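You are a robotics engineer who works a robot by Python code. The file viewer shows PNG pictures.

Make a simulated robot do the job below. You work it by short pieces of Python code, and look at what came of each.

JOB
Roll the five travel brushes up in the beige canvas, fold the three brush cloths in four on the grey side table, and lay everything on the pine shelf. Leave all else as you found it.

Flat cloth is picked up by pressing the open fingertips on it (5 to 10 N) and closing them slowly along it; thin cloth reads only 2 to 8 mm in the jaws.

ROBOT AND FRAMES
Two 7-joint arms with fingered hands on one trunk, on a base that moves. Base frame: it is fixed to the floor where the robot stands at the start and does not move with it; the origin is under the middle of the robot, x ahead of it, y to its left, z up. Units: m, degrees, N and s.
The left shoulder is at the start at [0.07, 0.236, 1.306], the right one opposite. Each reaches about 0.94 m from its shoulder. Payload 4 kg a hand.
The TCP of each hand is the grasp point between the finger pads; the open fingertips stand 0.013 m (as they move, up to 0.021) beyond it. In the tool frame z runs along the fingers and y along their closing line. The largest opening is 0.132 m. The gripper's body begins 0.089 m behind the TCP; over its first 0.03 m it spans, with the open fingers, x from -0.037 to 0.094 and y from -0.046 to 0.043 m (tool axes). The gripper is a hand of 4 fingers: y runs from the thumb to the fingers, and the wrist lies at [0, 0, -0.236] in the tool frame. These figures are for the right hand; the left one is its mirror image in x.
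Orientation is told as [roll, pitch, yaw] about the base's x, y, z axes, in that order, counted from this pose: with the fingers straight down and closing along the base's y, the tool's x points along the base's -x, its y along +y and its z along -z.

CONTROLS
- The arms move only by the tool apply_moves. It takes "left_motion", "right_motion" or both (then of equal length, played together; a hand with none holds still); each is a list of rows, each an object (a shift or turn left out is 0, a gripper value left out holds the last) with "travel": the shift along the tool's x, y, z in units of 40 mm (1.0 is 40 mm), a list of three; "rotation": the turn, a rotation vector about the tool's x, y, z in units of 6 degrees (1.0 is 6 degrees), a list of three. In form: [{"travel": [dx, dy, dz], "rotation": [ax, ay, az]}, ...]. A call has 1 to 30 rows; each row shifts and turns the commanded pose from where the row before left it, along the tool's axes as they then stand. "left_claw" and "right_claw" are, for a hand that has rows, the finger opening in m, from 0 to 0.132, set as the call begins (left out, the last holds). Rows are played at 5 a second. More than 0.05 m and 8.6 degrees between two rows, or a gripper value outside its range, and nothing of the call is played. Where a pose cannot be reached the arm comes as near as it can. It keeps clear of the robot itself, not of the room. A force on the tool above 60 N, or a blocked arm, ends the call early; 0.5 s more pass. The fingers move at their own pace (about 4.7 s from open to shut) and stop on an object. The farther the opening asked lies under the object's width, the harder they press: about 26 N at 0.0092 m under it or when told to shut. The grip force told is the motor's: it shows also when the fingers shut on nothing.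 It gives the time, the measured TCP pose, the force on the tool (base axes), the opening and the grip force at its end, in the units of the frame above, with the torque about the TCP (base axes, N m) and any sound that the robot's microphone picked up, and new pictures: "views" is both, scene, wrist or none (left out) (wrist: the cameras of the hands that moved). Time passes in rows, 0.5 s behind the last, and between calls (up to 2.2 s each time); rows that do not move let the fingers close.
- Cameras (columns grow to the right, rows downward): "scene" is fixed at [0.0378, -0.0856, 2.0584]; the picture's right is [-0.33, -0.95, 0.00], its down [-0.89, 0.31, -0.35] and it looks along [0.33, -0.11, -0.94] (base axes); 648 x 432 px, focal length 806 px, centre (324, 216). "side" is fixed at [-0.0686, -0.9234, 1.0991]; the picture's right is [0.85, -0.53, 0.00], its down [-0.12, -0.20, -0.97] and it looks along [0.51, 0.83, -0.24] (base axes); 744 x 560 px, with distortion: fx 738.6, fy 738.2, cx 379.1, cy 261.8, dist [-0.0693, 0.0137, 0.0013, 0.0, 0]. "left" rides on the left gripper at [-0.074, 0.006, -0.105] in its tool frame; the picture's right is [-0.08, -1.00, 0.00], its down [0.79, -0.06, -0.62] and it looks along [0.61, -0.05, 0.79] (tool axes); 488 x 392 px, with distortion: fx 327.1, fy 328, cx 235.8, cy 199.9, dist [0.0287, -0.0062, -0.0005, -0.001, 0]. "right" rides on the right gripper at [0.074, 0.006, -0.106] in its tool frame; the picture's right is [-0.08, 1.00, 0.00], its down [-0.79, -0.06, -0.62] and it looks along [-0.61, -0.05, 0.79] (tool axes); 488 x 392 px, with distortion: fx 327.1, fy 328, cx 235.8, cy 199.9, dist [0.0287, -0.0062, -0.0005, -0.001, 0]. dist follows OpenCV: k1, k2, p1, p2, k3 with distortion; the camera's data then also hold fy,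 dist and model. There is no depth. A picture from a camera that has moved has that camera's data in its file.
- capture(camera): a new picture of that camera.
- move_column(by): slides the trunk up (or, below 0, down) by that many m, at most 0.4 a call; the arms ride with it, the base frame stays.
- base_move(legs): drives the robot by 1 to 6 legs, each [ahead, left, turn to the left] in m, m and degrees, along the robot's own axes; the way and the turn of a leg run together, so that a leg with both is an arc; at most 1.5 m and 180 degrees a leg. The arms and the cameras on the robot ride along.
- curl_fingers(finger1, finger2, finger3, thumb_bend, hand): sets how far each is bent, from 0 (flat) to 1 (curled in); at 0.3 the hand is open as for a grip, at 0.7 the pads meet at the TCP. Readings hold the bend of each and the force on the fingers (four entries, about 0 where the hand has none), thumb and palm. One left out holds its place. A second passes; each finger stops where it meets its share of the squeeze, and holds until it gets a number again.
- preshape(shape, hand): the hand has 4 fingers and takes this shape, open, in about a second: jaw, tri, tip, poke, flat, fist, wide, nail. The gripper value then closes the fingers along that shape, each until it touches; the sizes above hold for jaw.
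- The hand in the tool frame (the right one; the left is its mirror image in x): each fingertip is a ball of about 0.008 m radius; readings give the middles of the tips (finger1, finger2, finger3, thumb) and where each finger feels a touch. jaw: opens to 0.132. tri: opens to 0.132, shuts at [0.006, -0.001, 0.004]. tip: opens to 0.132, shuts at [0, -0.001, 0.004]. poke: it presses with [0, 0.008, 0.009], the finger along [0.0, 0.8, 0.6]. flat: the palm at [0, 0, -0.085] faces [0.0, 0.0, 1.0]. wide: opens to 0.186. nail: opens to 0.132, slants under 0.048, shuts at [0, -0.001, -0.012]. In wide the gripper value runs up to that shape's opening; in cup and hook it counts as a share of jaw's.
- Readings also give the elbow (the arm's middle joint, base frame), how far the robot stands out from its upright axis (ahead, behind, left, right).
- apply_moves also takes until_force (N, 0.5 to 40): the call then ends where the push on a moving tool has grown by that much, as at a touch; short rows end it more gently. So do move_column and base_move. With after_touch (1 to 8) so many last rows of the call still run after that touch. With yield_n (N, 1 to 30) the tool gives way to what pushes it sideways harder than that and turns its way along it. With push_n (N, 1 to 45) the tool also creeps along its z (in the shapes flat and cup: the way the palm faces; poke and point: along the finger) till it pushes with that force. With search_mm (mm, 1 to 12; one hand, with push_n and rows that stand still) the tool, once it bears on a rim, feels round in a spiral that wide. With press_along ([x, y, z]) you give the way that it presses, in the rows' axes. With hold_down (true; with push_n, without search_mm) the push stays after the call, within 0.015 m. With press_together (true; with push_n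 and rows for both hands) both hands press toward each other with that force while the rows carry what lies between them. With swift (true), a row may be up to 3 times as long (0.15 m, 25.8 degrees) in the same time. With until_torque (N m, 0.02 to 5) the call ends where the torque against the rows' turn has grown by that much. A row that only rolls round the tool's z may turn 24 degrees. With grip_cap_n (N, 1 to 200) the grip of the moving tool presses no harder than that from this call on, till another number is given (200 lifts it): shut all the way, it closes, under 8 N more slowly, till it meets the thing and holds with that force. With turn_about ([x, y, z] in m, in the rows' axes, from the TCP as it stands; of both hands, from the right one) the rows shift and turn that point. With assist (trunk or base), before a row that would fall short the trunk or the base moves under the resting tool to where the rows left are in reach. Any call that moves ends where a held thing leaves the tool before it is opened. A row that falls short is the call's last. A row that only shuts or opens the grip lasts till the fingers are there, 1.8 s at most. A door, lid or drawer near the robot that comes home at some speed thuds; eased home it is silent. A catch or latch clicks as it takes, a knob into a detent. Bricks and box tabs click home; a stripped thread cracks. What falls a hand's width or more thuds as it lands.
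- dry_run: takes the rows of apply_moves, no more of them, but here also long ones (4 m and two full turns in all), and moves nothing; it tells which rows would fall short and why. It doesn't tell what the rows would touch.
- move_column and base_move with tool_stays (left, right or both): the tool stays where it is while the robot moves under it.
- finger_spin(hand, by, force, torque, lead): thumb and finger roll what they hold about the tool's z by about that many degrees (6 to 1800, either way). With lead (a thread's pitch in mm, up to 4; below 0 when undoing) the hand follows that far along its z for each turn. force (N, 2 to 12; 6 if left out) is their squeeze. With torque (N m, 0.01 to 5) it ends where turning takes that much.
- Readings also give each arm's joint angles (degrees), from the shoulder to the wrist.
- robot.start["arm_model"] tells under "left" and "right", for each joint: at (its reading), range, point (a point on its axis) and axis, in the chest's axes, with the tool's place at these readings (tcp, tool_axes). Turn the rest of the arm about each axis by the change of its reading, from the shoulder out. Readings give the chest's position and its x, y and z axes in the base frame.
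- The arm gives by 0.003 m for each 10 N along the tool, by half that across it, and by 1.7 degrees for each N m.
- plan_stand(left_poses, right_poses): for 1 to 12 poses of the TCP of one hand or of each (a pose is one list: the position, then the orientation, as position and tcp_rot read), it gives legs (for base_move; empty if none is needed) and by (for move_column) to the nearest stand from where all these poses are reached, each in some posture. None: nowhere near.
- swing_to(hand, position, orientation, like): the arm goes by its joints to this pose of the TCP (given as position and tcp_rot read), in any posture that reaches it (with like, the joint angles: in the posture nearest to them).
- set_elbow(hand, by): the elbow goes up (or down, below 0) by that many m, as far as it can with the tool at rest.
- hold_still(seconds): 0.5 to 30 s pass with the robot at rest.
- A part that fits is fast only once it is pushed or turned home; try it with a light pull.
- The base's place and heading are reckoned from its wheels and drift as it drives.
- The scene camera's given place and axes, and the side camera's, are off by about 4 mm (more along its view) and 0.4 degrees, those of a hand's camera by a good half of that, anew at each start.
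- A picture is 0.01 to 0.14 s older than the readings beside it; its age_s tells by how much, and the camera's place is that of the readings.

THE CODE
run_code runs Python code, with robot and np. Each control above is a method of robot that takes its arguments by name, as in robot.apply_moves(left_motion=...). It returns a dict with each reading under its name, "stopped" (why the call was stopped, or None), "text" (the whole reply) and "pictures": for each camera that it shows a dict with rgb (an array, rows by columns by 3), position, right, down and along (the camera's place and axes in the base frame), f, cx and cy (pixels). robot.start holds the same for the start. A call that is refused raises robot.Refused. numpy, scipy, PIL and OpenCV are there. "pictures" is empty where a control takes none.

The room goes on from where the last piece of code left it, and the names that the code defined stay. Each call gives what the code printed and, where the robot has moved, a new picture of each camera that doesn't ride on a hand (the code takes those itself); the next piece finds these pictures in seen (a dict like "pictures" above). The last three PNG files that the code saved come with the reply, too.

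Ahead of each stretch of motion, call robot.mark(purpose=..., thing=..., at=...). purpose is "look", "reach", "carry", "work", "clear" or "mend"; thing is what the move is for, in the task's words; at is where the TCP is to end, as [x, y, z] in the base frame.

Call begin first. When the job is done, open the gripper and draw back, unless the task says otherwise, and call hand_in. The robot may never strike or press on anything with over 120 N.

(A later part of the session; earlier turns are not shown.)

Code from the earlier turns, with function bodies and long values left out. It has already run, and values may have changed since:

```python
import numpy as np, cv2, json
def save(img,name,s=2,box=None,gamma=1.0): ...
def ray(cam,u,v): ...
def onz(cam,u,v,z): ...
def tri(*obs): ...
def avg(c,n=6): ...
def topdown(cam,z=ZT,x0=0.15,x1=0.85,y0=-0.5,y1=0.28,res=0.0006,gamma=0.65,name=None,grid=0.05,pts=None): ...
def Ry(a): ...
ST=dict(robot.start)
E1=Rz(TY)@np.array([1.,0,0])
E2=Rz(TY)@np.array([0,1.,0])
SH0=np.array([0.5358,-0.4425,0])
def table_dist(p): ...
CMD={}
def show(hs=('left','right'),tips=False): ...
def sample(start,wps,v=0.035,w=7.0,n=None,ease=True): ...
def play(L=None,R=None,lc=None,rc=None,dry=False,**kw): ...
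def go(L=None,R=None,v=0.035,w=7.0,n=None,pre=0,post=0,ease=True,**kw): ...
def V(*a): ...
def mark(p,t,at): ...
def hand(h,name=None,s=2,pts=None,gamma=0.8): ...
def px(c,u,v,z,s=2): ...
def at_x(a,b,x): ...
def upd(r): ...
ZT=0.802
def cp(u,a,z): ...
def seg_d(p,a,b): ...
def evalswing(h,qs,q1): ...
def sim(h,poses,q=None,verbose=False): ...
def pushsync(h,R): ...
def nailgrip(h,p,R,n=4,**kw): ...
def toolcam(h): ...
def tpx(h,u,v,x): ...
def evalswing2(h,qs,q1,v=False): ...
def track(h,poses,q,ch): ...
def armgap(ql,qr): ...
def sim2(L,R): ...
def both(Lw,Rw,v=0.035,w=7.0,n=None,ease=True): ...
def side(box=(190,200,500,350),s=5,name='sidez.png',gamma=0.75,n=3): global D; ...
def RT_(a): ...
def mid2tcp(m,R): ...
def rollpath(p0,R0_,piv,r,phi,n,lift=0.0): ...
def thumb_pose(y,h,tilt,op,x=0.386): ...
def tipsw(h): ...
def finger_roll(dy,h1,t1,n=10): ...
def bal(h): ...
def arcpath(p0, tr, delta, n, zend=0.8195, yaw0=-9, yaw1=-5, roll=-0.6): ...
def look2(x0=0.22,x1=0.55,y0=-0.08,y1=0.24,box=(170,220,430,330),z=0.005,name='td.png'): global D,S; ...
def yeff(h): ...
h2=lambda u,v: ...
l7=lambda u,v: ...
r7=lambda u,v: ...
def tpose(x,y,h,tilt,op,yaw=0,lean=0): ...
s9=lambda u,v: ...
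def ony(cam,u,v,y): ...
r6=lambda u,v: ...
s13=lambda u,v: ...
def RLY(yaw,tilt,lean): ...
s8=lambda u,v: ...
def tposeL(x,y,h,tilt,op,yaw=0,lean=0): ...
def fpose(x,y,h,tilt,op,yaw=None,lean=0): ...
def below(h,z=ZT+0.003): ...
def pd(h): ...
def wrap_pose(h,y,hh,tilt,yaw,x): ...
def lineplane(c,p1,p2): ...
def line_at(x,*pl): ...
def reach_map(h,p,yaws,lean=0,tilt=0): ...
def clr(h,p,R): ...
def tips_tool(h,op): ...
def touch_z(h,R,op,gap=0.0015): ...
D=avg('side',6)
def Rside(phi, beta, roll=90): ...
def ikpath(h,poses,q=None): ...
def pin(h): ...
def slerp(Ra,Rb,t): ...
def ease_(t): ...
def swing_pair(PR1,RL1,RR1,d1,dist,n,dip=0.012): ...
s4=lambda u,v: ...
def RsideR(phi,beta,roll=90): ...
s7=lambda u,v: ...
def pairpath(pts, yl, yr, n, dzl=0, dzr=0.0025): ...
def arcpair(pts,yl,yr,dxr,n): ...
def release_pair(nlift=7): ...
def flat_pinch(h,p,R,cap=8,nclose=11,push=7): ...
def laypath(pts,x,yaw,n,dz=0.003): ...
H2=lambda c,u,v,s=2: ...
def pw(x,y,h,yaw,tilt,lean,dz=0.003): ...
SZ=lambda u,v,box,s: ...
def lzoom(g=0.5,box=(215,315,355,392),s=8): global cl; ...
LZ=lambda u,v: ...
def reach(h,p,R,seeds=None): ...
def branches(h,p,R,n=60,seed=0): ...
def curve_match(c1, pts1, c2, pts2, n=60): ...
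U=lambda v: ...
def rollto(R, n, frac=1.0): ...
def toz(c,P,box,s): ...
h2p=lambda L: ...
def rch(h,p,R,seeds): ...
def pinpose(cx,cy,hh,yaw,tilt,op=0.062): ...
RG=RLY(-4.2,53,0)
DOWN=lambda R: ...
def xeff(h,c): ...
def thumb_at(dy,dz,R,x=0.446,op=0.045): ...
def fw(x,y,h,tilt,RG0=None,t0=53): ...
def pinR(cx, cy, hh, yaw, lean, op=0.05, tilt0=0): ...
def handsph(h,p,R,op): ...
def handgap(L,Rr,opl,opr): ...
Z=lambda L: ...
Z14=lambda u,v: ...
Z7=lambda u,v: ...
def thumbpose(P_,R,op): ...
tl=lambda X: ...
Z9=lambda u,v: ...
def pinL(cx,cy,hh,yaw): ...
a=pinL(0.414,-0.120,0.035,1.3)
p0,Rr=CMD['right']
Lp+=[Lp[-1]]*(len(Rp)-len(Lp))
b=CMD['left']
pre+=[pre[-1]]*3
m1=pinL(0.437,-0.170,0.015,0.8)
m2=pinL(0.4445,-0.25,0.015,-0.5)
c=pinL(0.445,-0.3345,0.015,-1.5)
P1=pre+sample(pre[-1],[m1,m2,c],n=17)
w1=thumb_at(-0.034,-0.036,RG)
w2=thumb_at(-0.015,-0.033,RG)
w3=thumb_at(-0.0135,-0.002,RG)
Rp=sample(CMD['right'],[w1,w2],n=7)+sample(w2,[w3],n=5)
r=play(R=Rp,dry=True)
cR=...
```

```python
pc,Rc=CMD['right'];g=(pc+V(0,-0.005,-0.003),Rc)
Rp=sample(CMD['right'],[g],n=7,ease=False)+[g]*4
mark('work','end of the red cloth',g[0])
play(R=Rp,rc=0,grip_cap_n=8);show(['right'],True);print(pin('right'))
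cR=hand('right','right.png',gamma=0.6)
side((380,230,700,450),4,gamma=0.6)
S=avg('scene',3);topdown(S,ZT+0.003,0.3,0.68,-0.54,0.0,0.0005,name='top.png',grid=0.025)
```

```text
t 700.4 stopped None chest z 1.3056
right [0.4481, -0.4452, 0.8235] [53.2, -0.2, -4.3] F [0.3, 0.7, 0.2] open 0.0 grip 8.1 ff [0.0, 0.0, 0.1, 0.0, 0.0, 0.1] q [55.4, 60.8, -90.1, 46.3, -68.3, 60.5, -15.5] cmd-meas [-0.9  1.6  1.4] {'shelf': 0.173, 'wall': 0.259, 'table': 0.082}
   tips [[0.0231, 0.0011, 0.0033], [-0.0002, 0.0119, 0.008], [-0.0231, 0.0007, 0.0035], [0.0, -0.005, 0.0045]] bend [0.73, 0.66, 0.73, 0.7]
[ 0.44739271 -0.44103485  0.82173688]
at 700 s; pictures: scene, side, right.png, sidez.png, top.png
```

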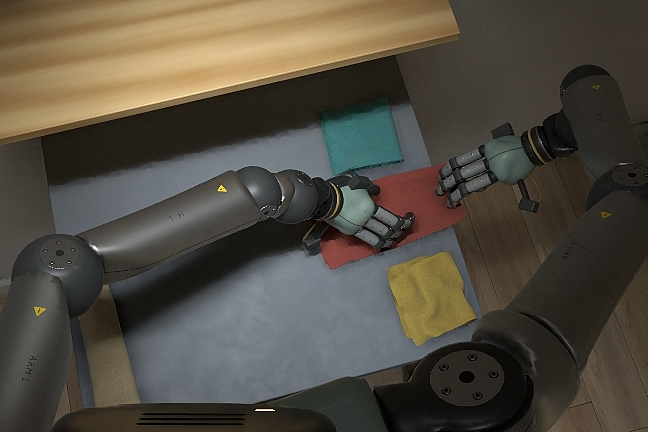

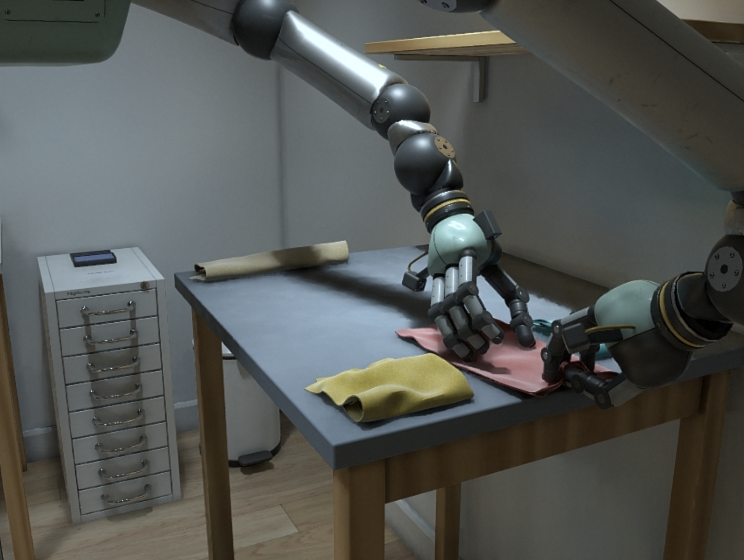

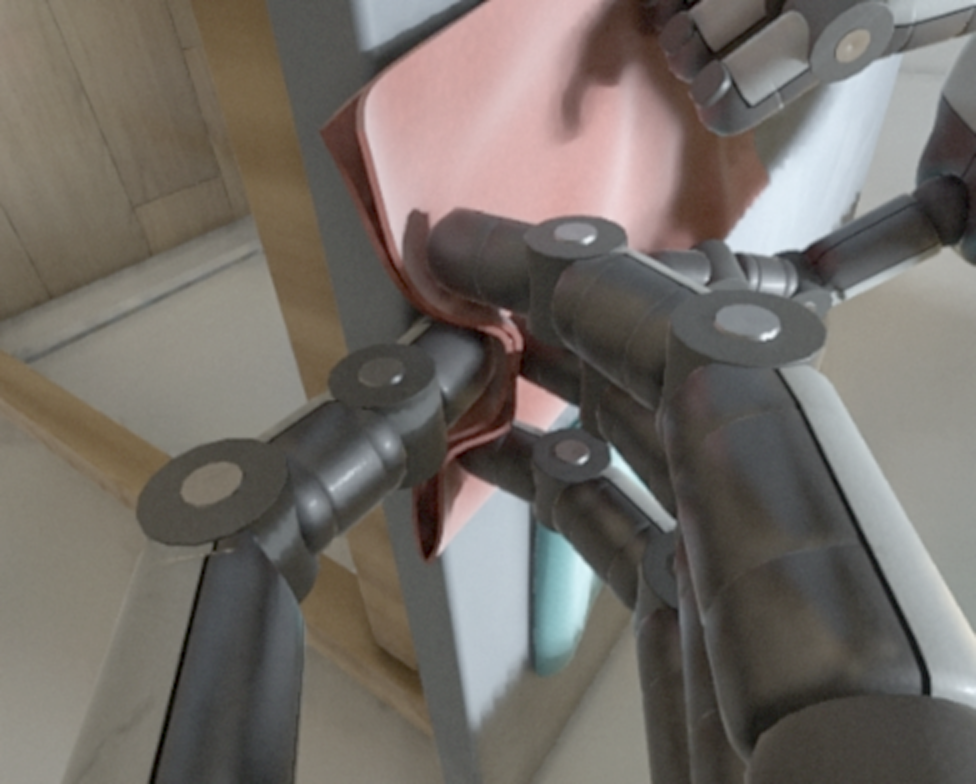

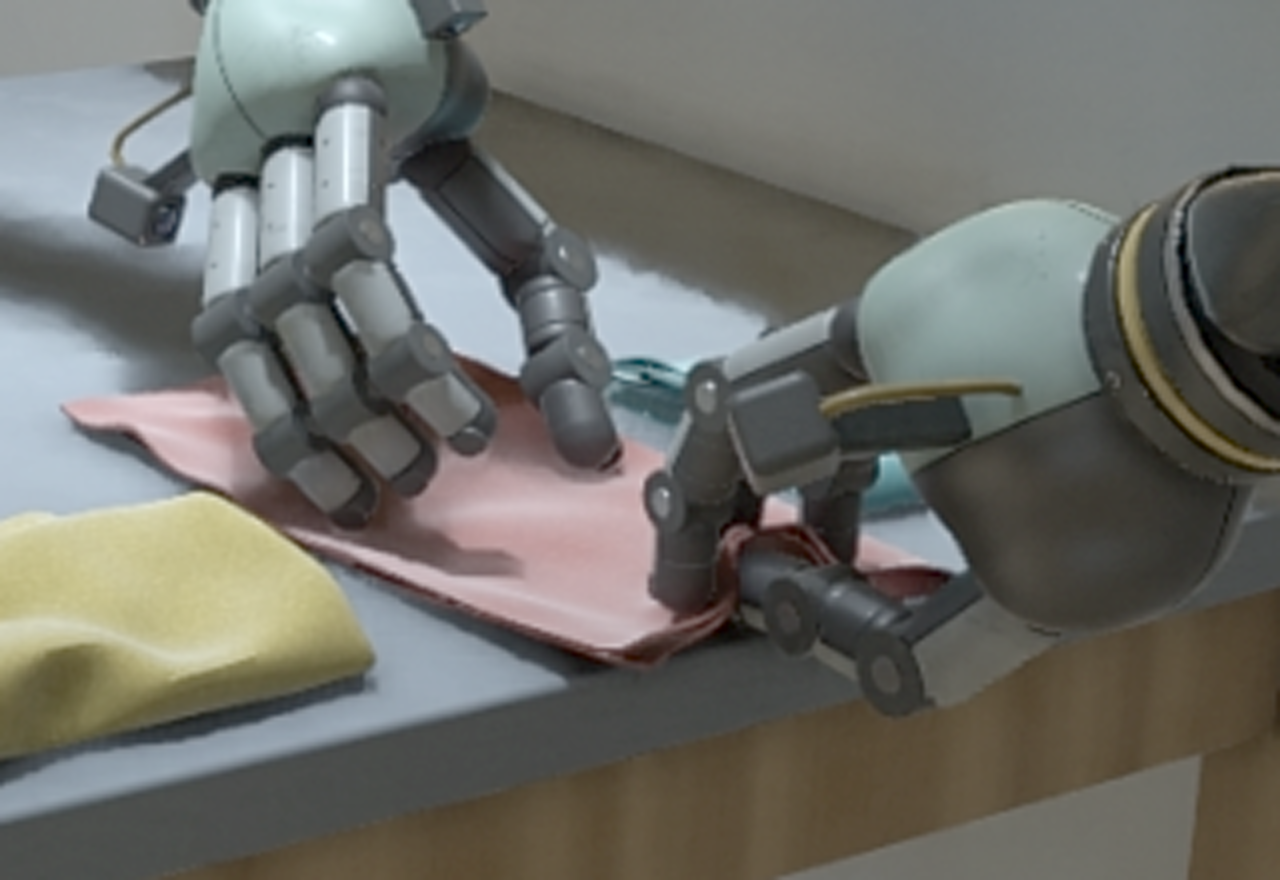

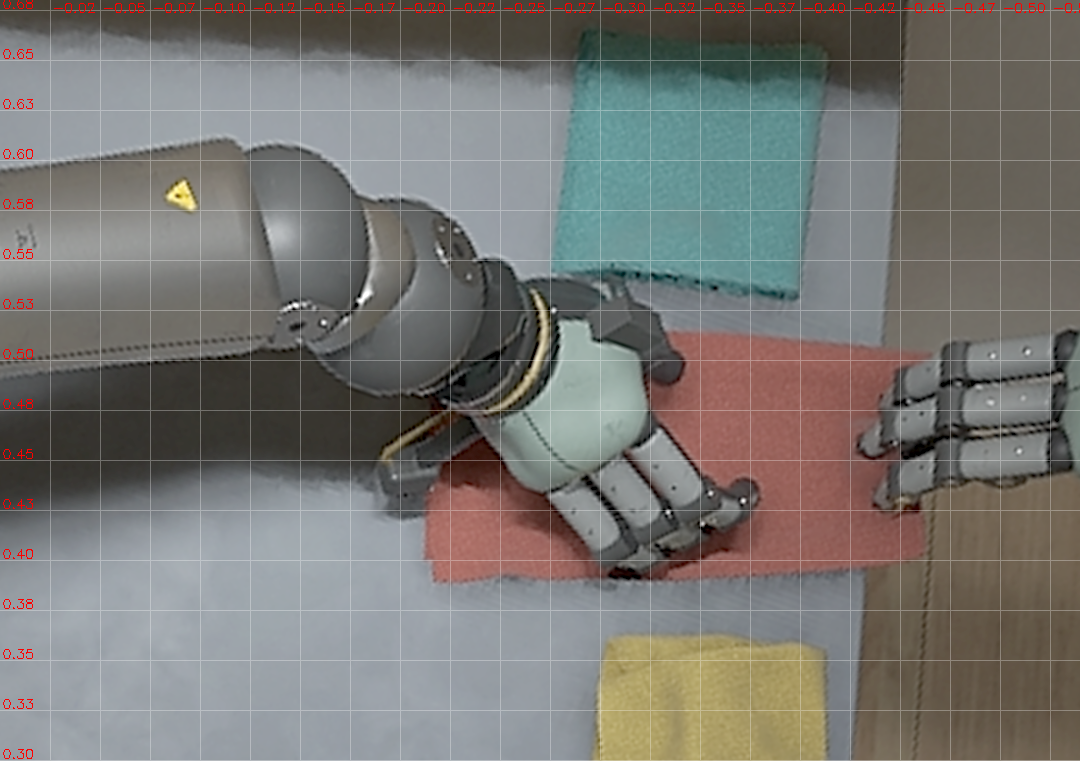

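```python
arc=[(-0.433,0.047,50),(-0.415,0.069,44),(-0.385,0.09,28),(-0.345,0.10,8),(-0.305,0.094,-12),(-0.273,0.073,-26),(-0.254,0.049,-33),(-0.245,0.036,-35),(-0.2385,0.026,-36)]
xs=np.linspace(0.4476,0.4515,len(arc))
Wp=[fw(x,*a) for x,a in zip(xs,arc)]
R1=sample(CMD['right'],Wp[:2],n=5,ease=False)
R2=sample(Wp[1],Wp[2:],n=19)
p0,Rl=CMD['left'];RLr=RLY(-2,0,0)
Lw=[(p0+V(0,0.02,0.022),Rl),(V(0.445,-0.20,0.885),slerp(Rl,RLr,0.12)),(V(0.43,-0.02,0.92),slerp(Rl,RLr,0.42)),(V(0.405,0.11,0.935),slerp(Rl,RLr,0.8)),(V(0.395,0.155,0.93),RLr)]
L2=sample(CMD['left'],Lw,n=22)
Lp=[CMD['left']]*4+L2;Rp=R1+R2;Rp+=[Rp[-1]]*(len(Lp)-len(Rp))
print(len(Lp),[handgap(x,y,0.062,0.0)[0] for x,y in zip(Lp,Rp)]);sim2(Lp,Rp)
r=play(Lp,Rp,dry=True)
```

```text
26 [0.045, 0.041, 0.039, 0.036, 0.034, 0.048, 0.071, 0.094, 0.115, 0.135, 0.153, 0.171, 0.186, 0.197, 0.207, 0.213, 0.217, 0.22, 0.206, 0.187, 0.163, 0.135, 0.121, 0.123, 0.134, 0.14]
gap 0.107 shelf 0.05 table 0.033 err 0.0 [ 119.   23. -141.  128.  -44.    1.  -89.] [  90.    6. -134.   94.  -82.   -6.   92.]
every row is in reach
left fingertips at the last pose, as now bent (base frame): [[0.416, 0.193, 0.922], [0.393, 0.193, 0.922], [0.371, 0.195, 0.922], [0.391, 0.114, 0.923]]
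right fingertips at the last pose, as now bent (base frame): [[0.43, -0.238, 0.824], [0.453, -0.231, 0.815], [0.475, -0.239, 0.826], [0.452, -0.244, 0.829]]
at 700 s; pictures: scene, side
```

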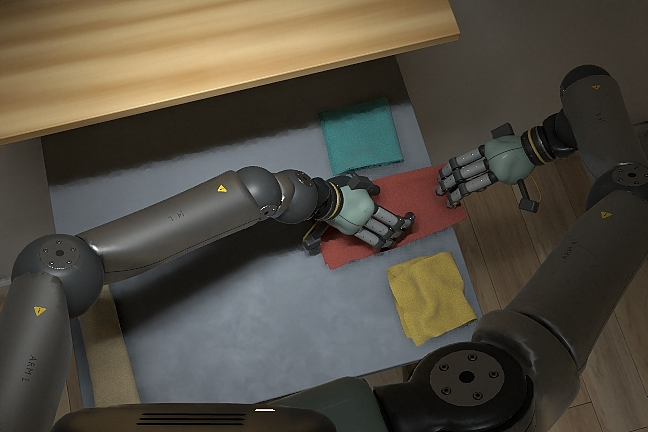

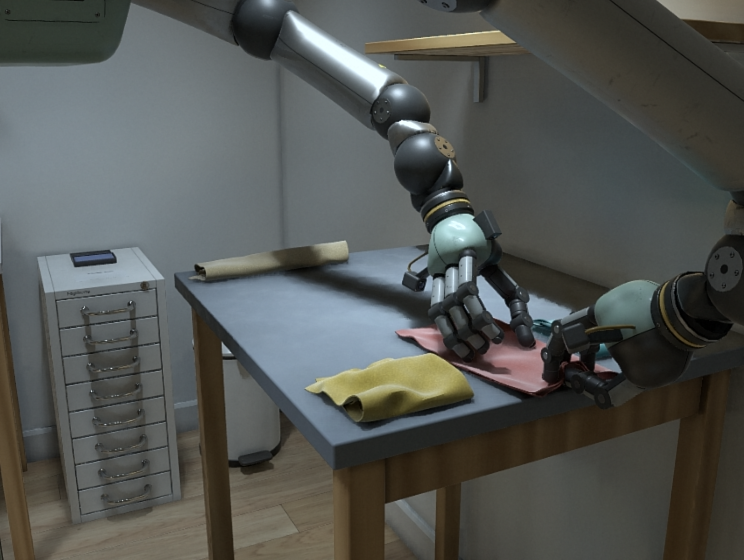

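```python
mark('work','red cloth',Rp[-1][0])
play(Lp,Rp);show(tips=False);print(tipsw('right'))
cR=hand('right','right.png',gamma=0.6)
side((330,230,650,450),4,gamma=0.6)
cL=hand('left','left.png',gamma=0.6)
```

```text
t 706.8 stopped None chest z 1.3059
left [0.3926, 0.155, 0.9269] [-0.4, 0.2, -1.5] F [-0.2, 0.6, -0.4] open 0.0615 grip 0.0 ff [0.0, 0.0, 0.1, 0.0, 0.0, 0.0] q [108.1, 32.3, -126.0, 127.7, -59.8, -2.9, -91.8] cmd-meas [ 2.4 -0.   3.1] {'shelf': 0.135, 'wall': 0.324, 'table': 0.188}
right [0.4523, -0.2375, 0.8291] [-36.0, -2.8, -1.4] F [0.3, 0.0, -0.6] open 0.0 grip 8.0 ff [0.1, 0.0, 0.0, 0.1, 0.1, 0.1] q [90.6, 5.6, -135.8, 94.7, -80.4, -5.3, 92.7] cmd-meas [-0.9  2.2  1.5] {'shelf': 0.072, 'wall': 0.292, 'table': 0.07}
[[ 0.4294 -0.238   0.0239]
 [ 0.4533 -0.2326  0.0137]
 [ 0.4754 -0.2386  0.0255]
 [ 0.4522 -0.2442  0.0264]]
at 707 s; pictures: scene, side, right.png, sidez.png, left.png
```

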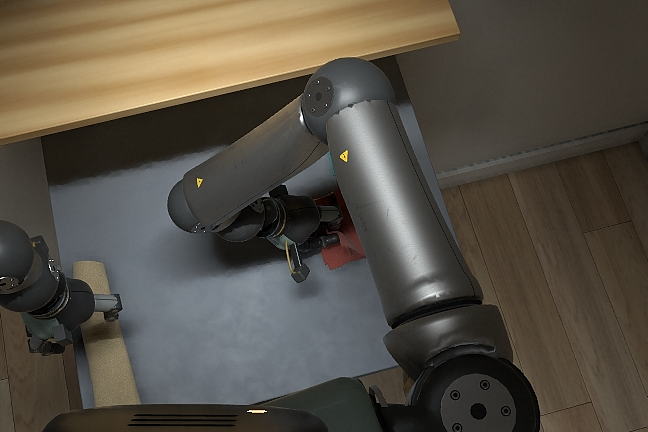

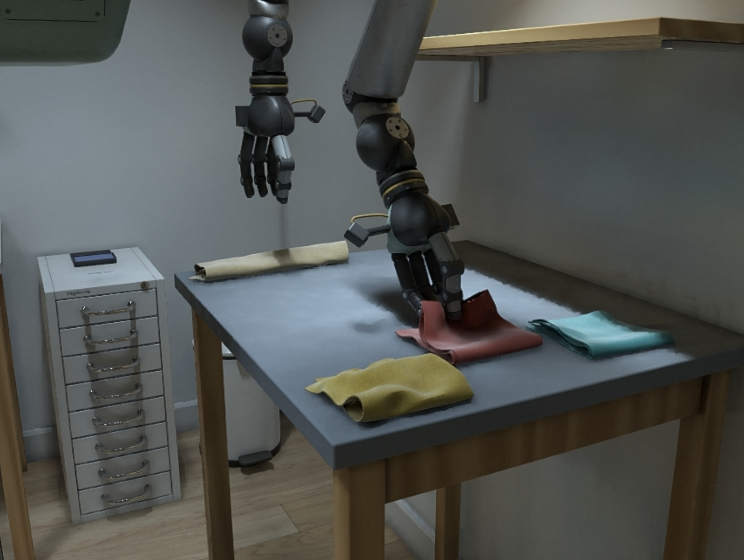

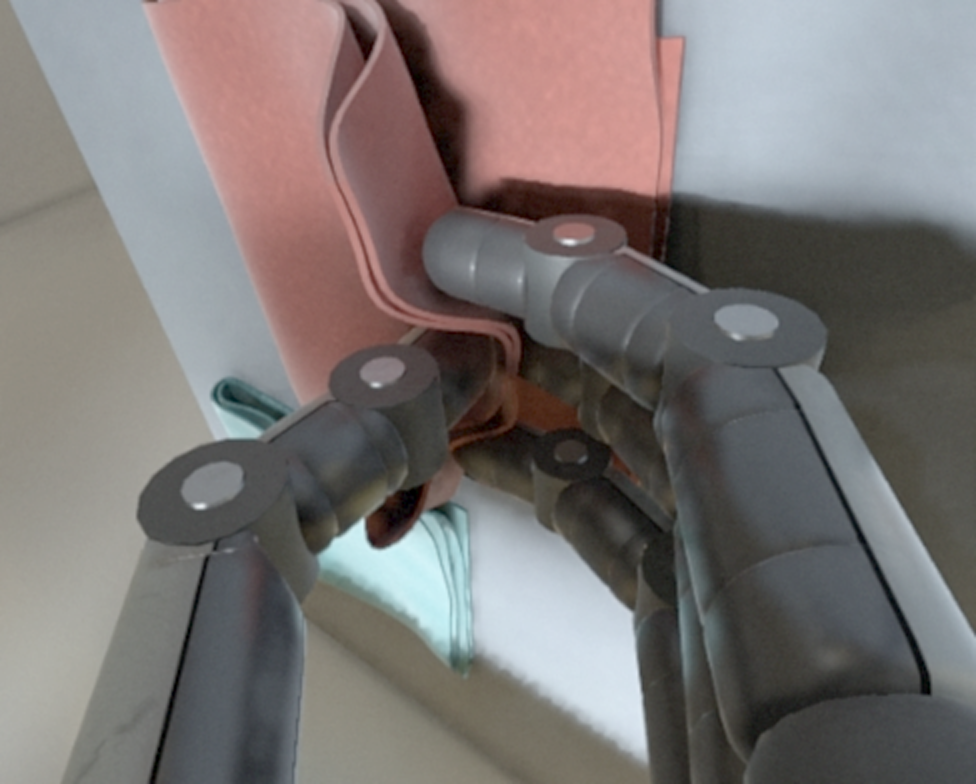

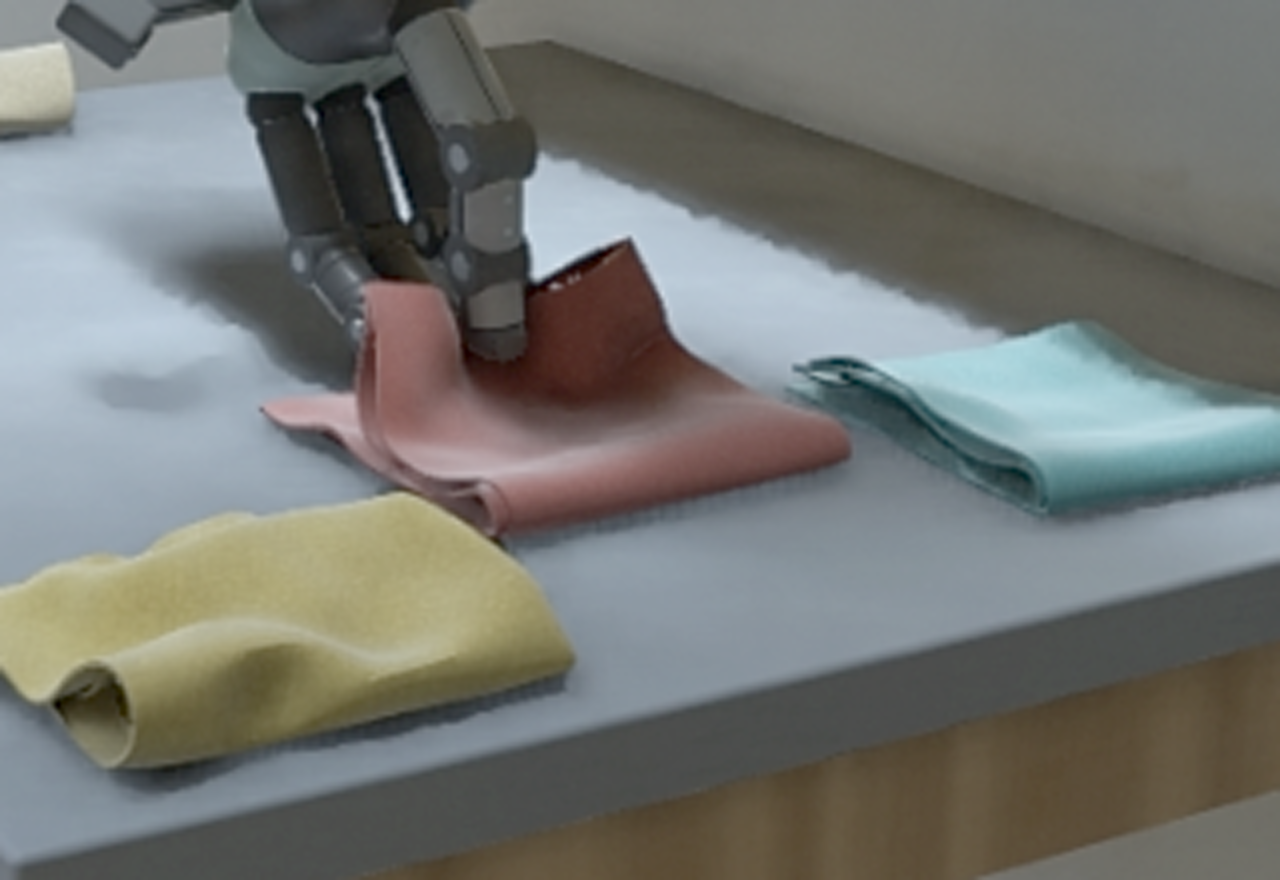

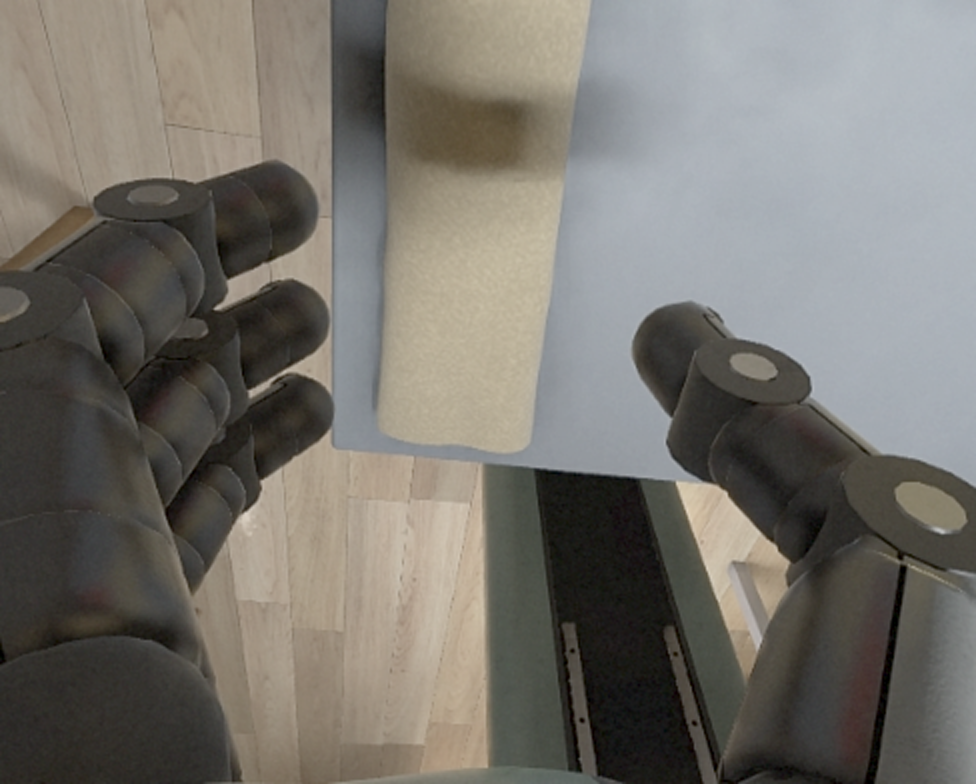

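```python
print('fold',onz(D,*SZ(510,512,(330,230),4),ZT+0.007).round(4),onz(D,*SZ(850,445,(330,230),4),ZT+0.007).round(4),'end',px(cR,683,37,ZT+0.002),px(cR,143,3,ZT+0.008),px(cR,300,398,ZT+0.008))
```

```text
fold [ 0.3998 -0.3277  0.809 ] [ 0.5161 -0.3375  0.809 ] end [ 0.3998 -0.2098  0.804 ] [ 0.3931 -0.3378  0.81  ] [ 0.5118 -0.3359  0.81  ]
at 707 s; pictures: none, as the robot has not moved
```

```python
p,R=CMD['right']
Rp=[(p+V(0,dy,dz),R) for dy,dz in ((0,0.001),(0.001,0.002),(0.004,0.004),(0.011,0.006),(0.020,0.009),(0.028,0.012))]
mark('clear','red cloth',Rp[-1][0])
play(R=Rp,rc=0.028);show(['right'])
cR=hand('right','right.png',gamma=0.6)
side((330,230,650,450),4,gamma=0.6)
```

```text
t 708.4 stopped None chest z 1.3047
right [0.4528, -0.2092, 0.8403] [-36.1, -2.9, -1.4] F [0.0, 0.1, -0.5] open 0.0282 grip 0.0 ff [0.0, 0.0, 0.0, 0.1, 0.0, 0.0] q [94.2, -0.6, -138.6, 94.9, -77.3, 1.0, 95.6] cmd-meas [-1.4  1.9  2.3] {'shelf': 0.08, 'wall': 0.295, 'table': 0.081}
at 708 s; pictures: scene, side, right.png, sidez.png
```

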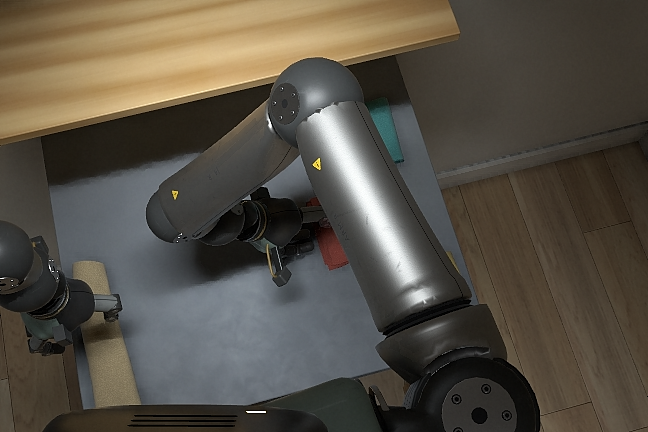

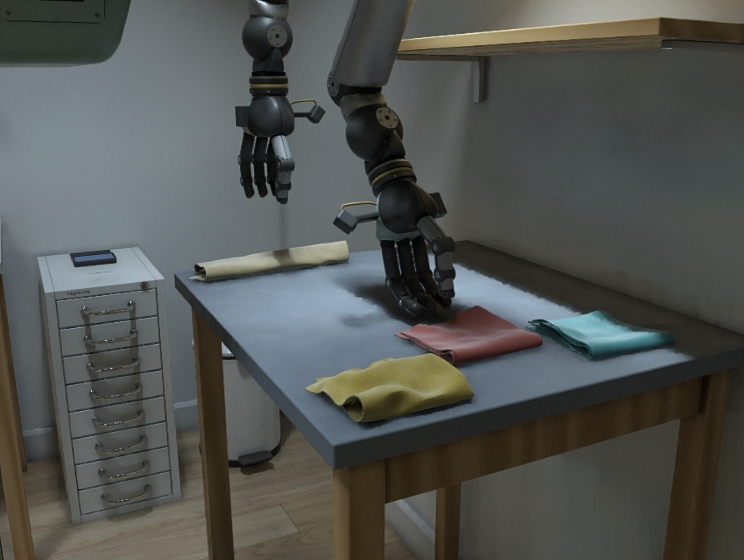

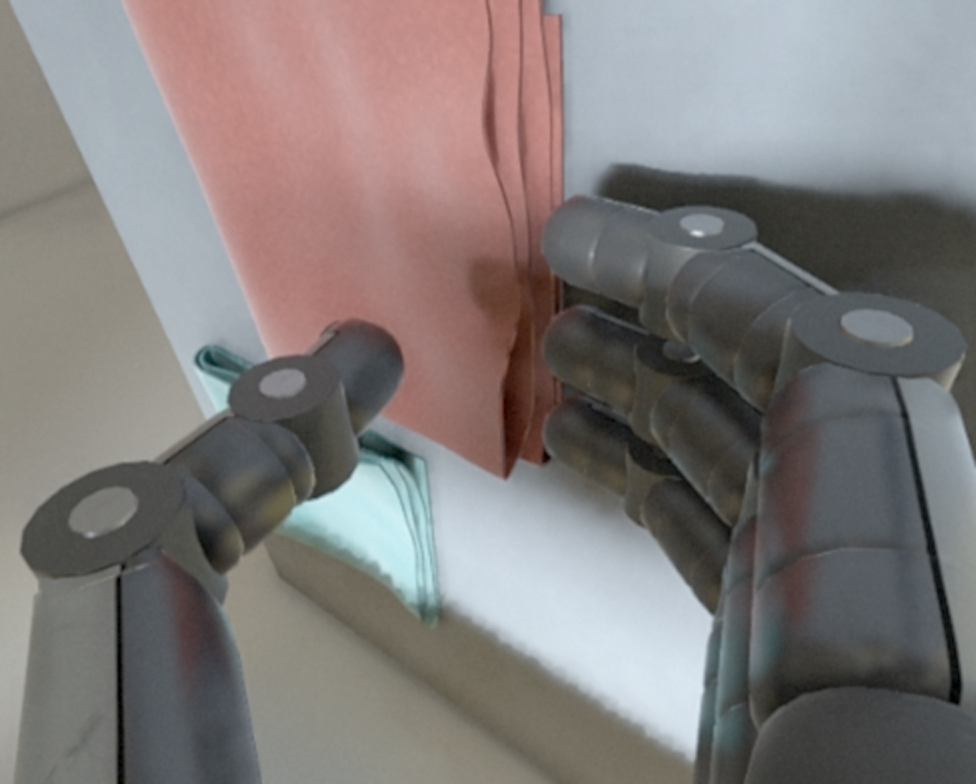

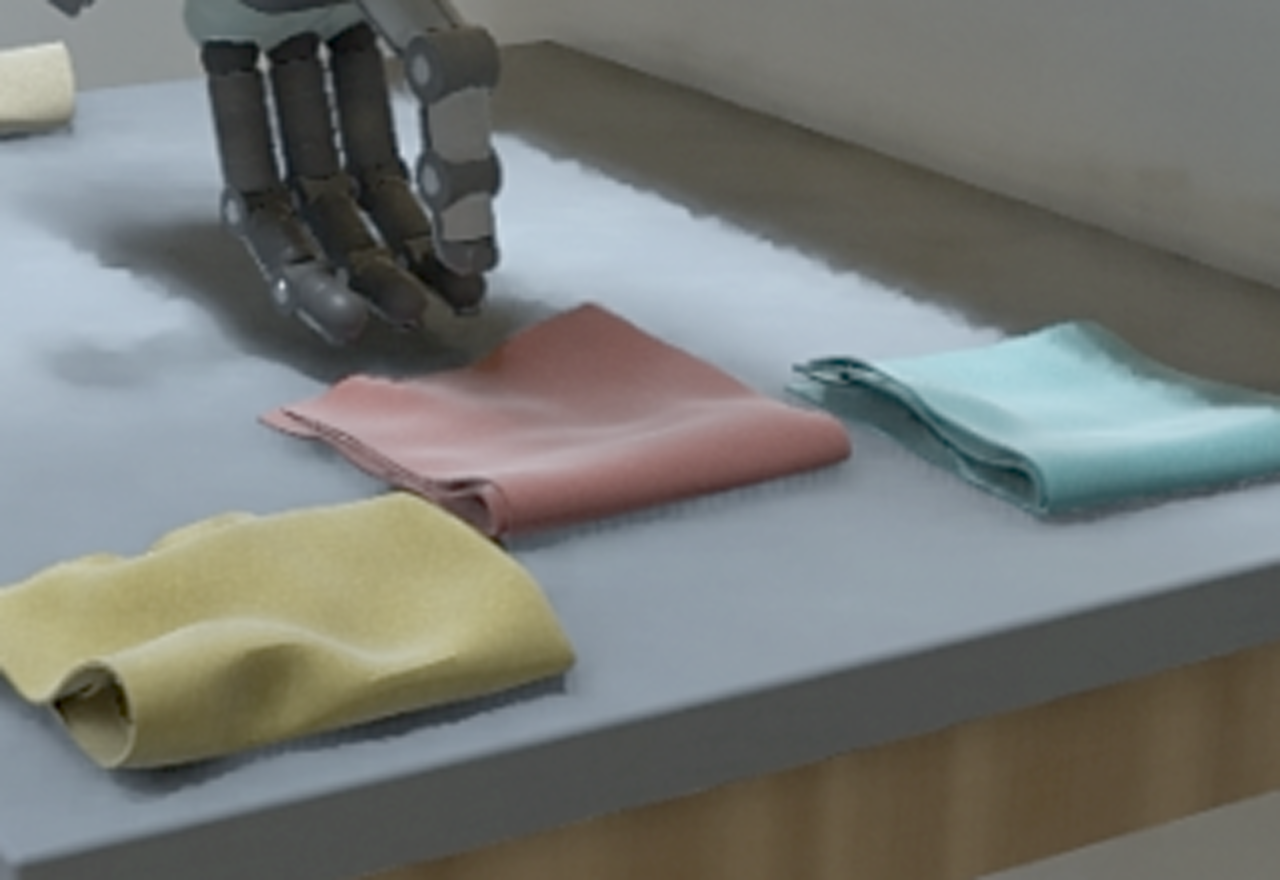

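```python
side((340,0,744,120),3,gamma=0.7,n=6)
S=avg('scene',4);save(S['rgb'],'scene.png',2,box=(0,0,648,216))
```

```text
at 708 s; pictures: sidez.png, scene.png
```

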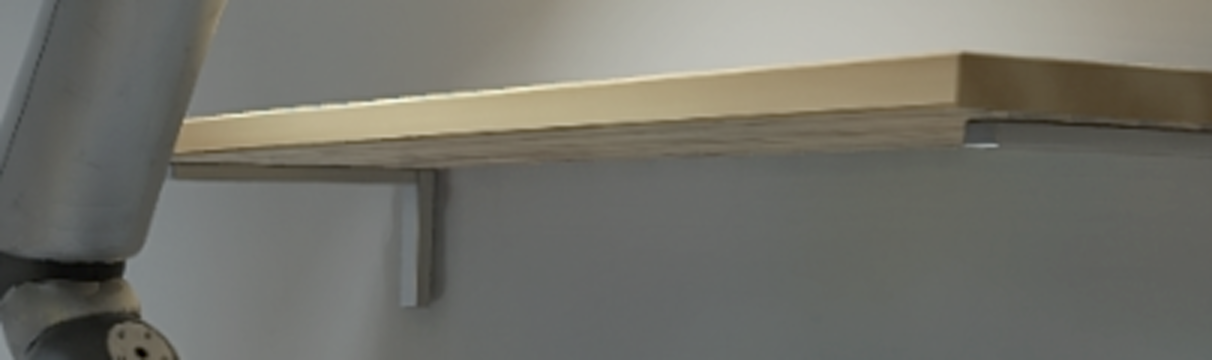

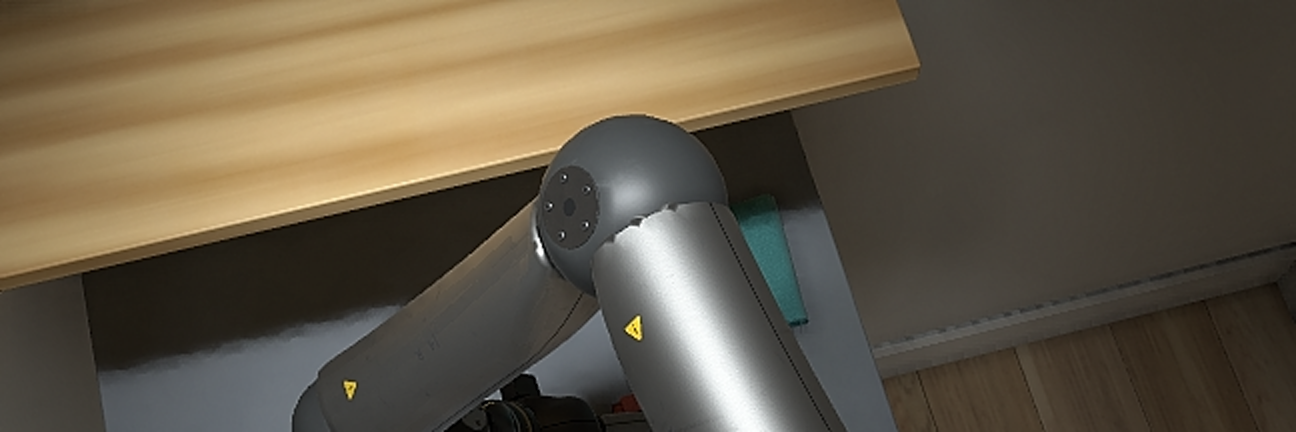

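```python
Z3=lambda u,v:SZ(u,v,(340,0),3)
c_top=tri((D,*Z3(962,52)),H2(S,919,66));c_bot=tri((D,*Z3(961,106)),H2(S,916,79));print(c_top,c_bot)
zt=c_top[0][2];pL=px(S,0,278,zt);pR=px(S,919,66,zt);e2=U(pL-pR);print(pL,pR,np.degrees(np.arctan2(-e2[0],e2[1])),SH0,E1,E2)
def onplane(cam,u,v,p0,n):
    o,d=ray(cam,u,v);return o+d*((p0-o)@n)/(d@n)
e1=V(e2[1],-e2[0],0)
X_=onplane(D,365.3,43,pR,e1);print('left end',X_,(X_-pR)@e2)
X_=onplane(D,395,55,pR+0.04*e1,e1);print('bracket front',X_,(X_-pR)@e2)
for s_ in (0.75,0.78,0.8,0.82):
    X_=onplane(D,*Z3(432,240),pR+s_*e2,e2);print(s_,'wall at bracket',X_.round(3),((X_-pR)@e1).round(3))
print('scene top-left',((px(S,0,0,zt)-pR)@e1).round(3),((px(S,0,30,zt)-pR)@e1).round(3))
```

```text
(array([ 0.5391, -0.4457,  1.1612]), [0.0029, 0.0029]) (array([ 0.5396, -0.4464,  1.1447]), [0.0027, 0.0027])
[0.5801 0.1501 1.1612] [ 0.5369 -0.4431  1.1612] -4.165232330356051 [ 0.5358 -0.4425  0.    ] [ 0.99731448 -0.0732382   0.        ] [0.0732382  0.99731448 0.        ]
left end [0.58157934 0.17041356 1.16491097] 0.6151383015638249
bracket front [0.6192964  0.13761083 1.14513422] 0.5851617153418593
0.75 wall at bracket [0.928 0.28  1.107] 0.338
0.78 wall at bracket [0.952 0.309 1.107] 0.359
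0.8 wall at bracket [0.968 0.328 1.107] 0.374
0.82 wall at bracket [0.983 0.347 1.107] 0.388
scene top-left 0.204 0.18
at 708 s; pictures: none, as the robot has not moved
```

```python
ZS=1.162
def sh(s_,d_,h_=0): return V(0.5369,-0.4431,ZS+h_)+s_*E2+d_*E1
qr=np.array([53.5,61.1,-85.0,46.9,-71.5,57.5,-17.1])
for s_,d_ in ((0.37,0.075),(0.205,0.10),(0.045,0.10)):
    for yaw in (-4.2,):
        R1=RLY(yaw,55,0);R2=RLY(yaw,36,0)
        Wp=[(V(0.435,-0.46,0.95),RG),(V(0.42,-0.43,1.20),R1),(V(0.46,-0.38,1.30),R1),(sh(s_+0.08,d_,0.135),R1),(sh(s_+0.04,d_,0.07),RLY(yaw,48,0)),(sh(s_,d_,0.025),R2)]
        P1=sample((V(0.447,-0.445,0.823),RG),Wp,n=36);print(s_,yaw);q=sim('right',P1,qr)
ql=np.array(ST['left_joint angles'])
Wp=[(V(0.39,0.157,0.93),RLY(-2,0,0)),(V(0.41,0.12,1.05),RLY(30,0,0)),(V(0.44,0.06,1.19),RLY(70,0,5)),(sh(0.465,-0.07,0.055),RLY(85.8,0,10)),(sh(0.465,0.05,0.05),RLY(85.8,0,16)),(sh(0.465,0.165,0.03),RLY(85.8,0,28))]
q=sim('left',sample((V(0.39,0.157,0.82),RLY(-2,0,0)),Wp,n=30),ql,verbose=True)
```

```text
0.37 -4.2
sim right end q [ 122.   32. -121.   82.  -41.   46.   74.] err 0.41 {'shelf': 0.064, 'wall': 0.108, 'table': 0.092}
0.205 -4.2
sim right end q [ 125.   39. -132.   70.  -50.   60.   51.] err 0.409 {'shelf': 0.064, 'wall': 0.083, 'table': 0.091}
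0.045 -4.2
sim right end q [ 121.   37. -145.   43.  -74.   77.   11.] err 0.413 {'shelf': 0.064, 'wall': 0.083, 'table': 0.09}
[0.39  0.157 0.832] [  96.   28. -131.  118.  -53.  -12.  -98.] 0.0 {'shelf': 0.126, 'wall': 0.324, 'table': 0.092}
[0.39  0.157 0.856] [  99.   29. -130.  121.  -55.  -10.  -96.] 0.0 {'shelf': 0.128, 'wall': 0.324, 'table': 0.116}
[0.39  0.157 0.884] [ 103.   30. -129.  124.  -57.   -8.  -94.] 0.0 {'shelf': 0.135, 'wall': 0.324, 'table': 0.144}
[0.39  0.157 0.911] [ 106.   31. -127.  126.  -59.   -5.  -93.] 0.0 {'shelf': 0.142, 'wall': 0.324, 'table': 0.171}
[0.39  0.157 0.938] [ 110.   32. -125.  128.  -61.   -1.  -89.] 0.0 {'shelf': 0.128, 'wall': 0.324, 'table': 0.198}
[0.392 0.154 0.961] [ 112.   32. -123.  129.  -62.    2.  -83.] 0.0 {'shelf': 0.114, 'wall': 0.323, 'table': 0.221}
[0.395 0.148 0.982] [ 114.   32. -121.  129.  -64.    5.  -76.] 0.0 {'shelf': 0.102, 'wall': 0.322, 'table': 0.242}
[0.399 0.14  1.002] [ 116.   32. -119.  129.  -65.    8.  -70.] 0.0 {'shelf': 0.093, 'wall': 0.32, 'table': 0.262}
[0.404 0.132 1.022] [ 118.   31. -117.  128.  -66.   12.  -64.] 0.0 {'shelf': 0.087, 'wall': 0.318, 'table': 0.282}
[0.408 0.123 1.041] [ 120.   30. -115.  127.  -68.   15.  -58.] 0.0 {'shelf': 0.085, 'wall': 0.317, 'table': 0.301}
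[0.412 0.116 1.061] [ 121.   29. -113.  126.  -69.   18.  -52.] 0.0 {'shelf': 0.087, 'wall': 0.318, 'table': 0.321}
[0.415 0.109 1.083] [ 123.   29. -111.  126.  -70.   20.  -46.] 0.0 {'shelf': 0.093, 'wall': 0.321, 'table': 0.343}
[0.418 0.101 1.104] [ 125.   28. -109.  125.  -71.   23.  -40.] 0.0 {'shelf': 0.103, 'wall': 0.325, 'table': 0.364}
[0.421 0.093 1.126] [ 127.   27. -107.  123.  -72.   25.  -35.] 0.0 {'shelf': 0.117, 'wall': 0.328, 'table': 0.386}
[0.425 0.085 1.146] [ 129.   26. -105.  121.  -74.   27.  -30.] 0.0 {'shelf': 0.131, 'wall': 0.332, 'table': 0.406}
[0.429 0.076 1.165] [ 130.   25. -104.  119.  -75.   29.  -25.] 0.0 {'shelf': 0.14, 'wall': 0.335, 'table': 0.424}
[0.435 0.067 1.181] [ 131.   23. -103.  117.  -76.   31.  -20.] 0.0 {'shelf': 0.145, 'wall': 0.331, 'table': 0.44}
[0.443 0.057 1.193] [ 132.   21. -102.  114.  -77.   31.  -16.] 0.0 {'shelf': 0.149, 'wall': 0.324, 'table': 0.453}
[0.46  0.044 1.205] [ 132.   18. -102.  110.  -78.   31.  -12.] 0.0 {'shelf': 0.148, 'wall': 0.309, 'table': 0.465}
[0.483 0.031 1.214] [ 132.   16. -103.  104.  -79.   30.  -10.] 0.0 {'shelf': 0.142, 'wall': 0.288, 'table': 0.473}
[0.508 0.025 1.217] [ 132.   13. -104.   99.  -79.   29.   -9.] 0.0 {'shelf': 0.133, 'wall': 0.266, 'table': 0.474}
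[0.536 0.022 1.216] [ 131.   11. -107.   94.  -78.   28.  -12.] 0.0 {'shelf': 0.122, 'wall': 0.241, 'table': 0.474}
[0.563 0.02  1.215] [ 131.   10. -109.   89.  -77.   27.  -16.] 0.0 {'shelf': 0.113, 'wall': 0.216, 'table': 0.472}
[0.591 0.019 1.214] [ 130.    8. -111.   84.  -75.   26.  -19.] 0.0 {'shelf': 0.108, 'wall': 0.19, 'table': 0.47}
[0.619 0.017 1.212] [ 129.    5. -113.   78.  -74.   26.  -22.] 0.0 {'shelf': 0.106, 'wall': 0.165, 'table': 0.468}
[0.646 0.015 1.21 ] [ 127.    4. -115.   74.  -72.   24.  -24.] 0.0 {'shelf': 0.102, 'wall': 0.143, 'table': 0.464}
[0.673 0.013 1.205] [ 126.    2. -117.   70.  -70.   22.  -25.] 0.0 {'shelf': 0.096, 'wall': 0.12, 'table': 0.458}
[0.701 0.011 1.2  ] [ 124.    0. -119.   66.  -67.   20.  -27.] 0.0 {'shelf': 0.088, 'wall': 0.098, 'table': 0.45}
[0.723 0.009 1.195] [ 123.   -1. -120.   63.  -65.   19.  -28.] 0.0 {'shelf': 0.081, 'wall': 0.079, 'table': 0.443}
[0.736 0.009 1.192] [ 122.   -2. -121.   61.  -64.   18.  -28.] 0.0 {'shelf': 0.077, 'wall': 0.069, 'table': 0.439}
sim left end q [ 122.   -2. -121.   61.  -64.   18.  -28.] err 0.0 {'shelf': 0.077, 'wall': 0.069, 'table': 0.092}
at 708 s; pictures: none, as the robot has not moved
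```

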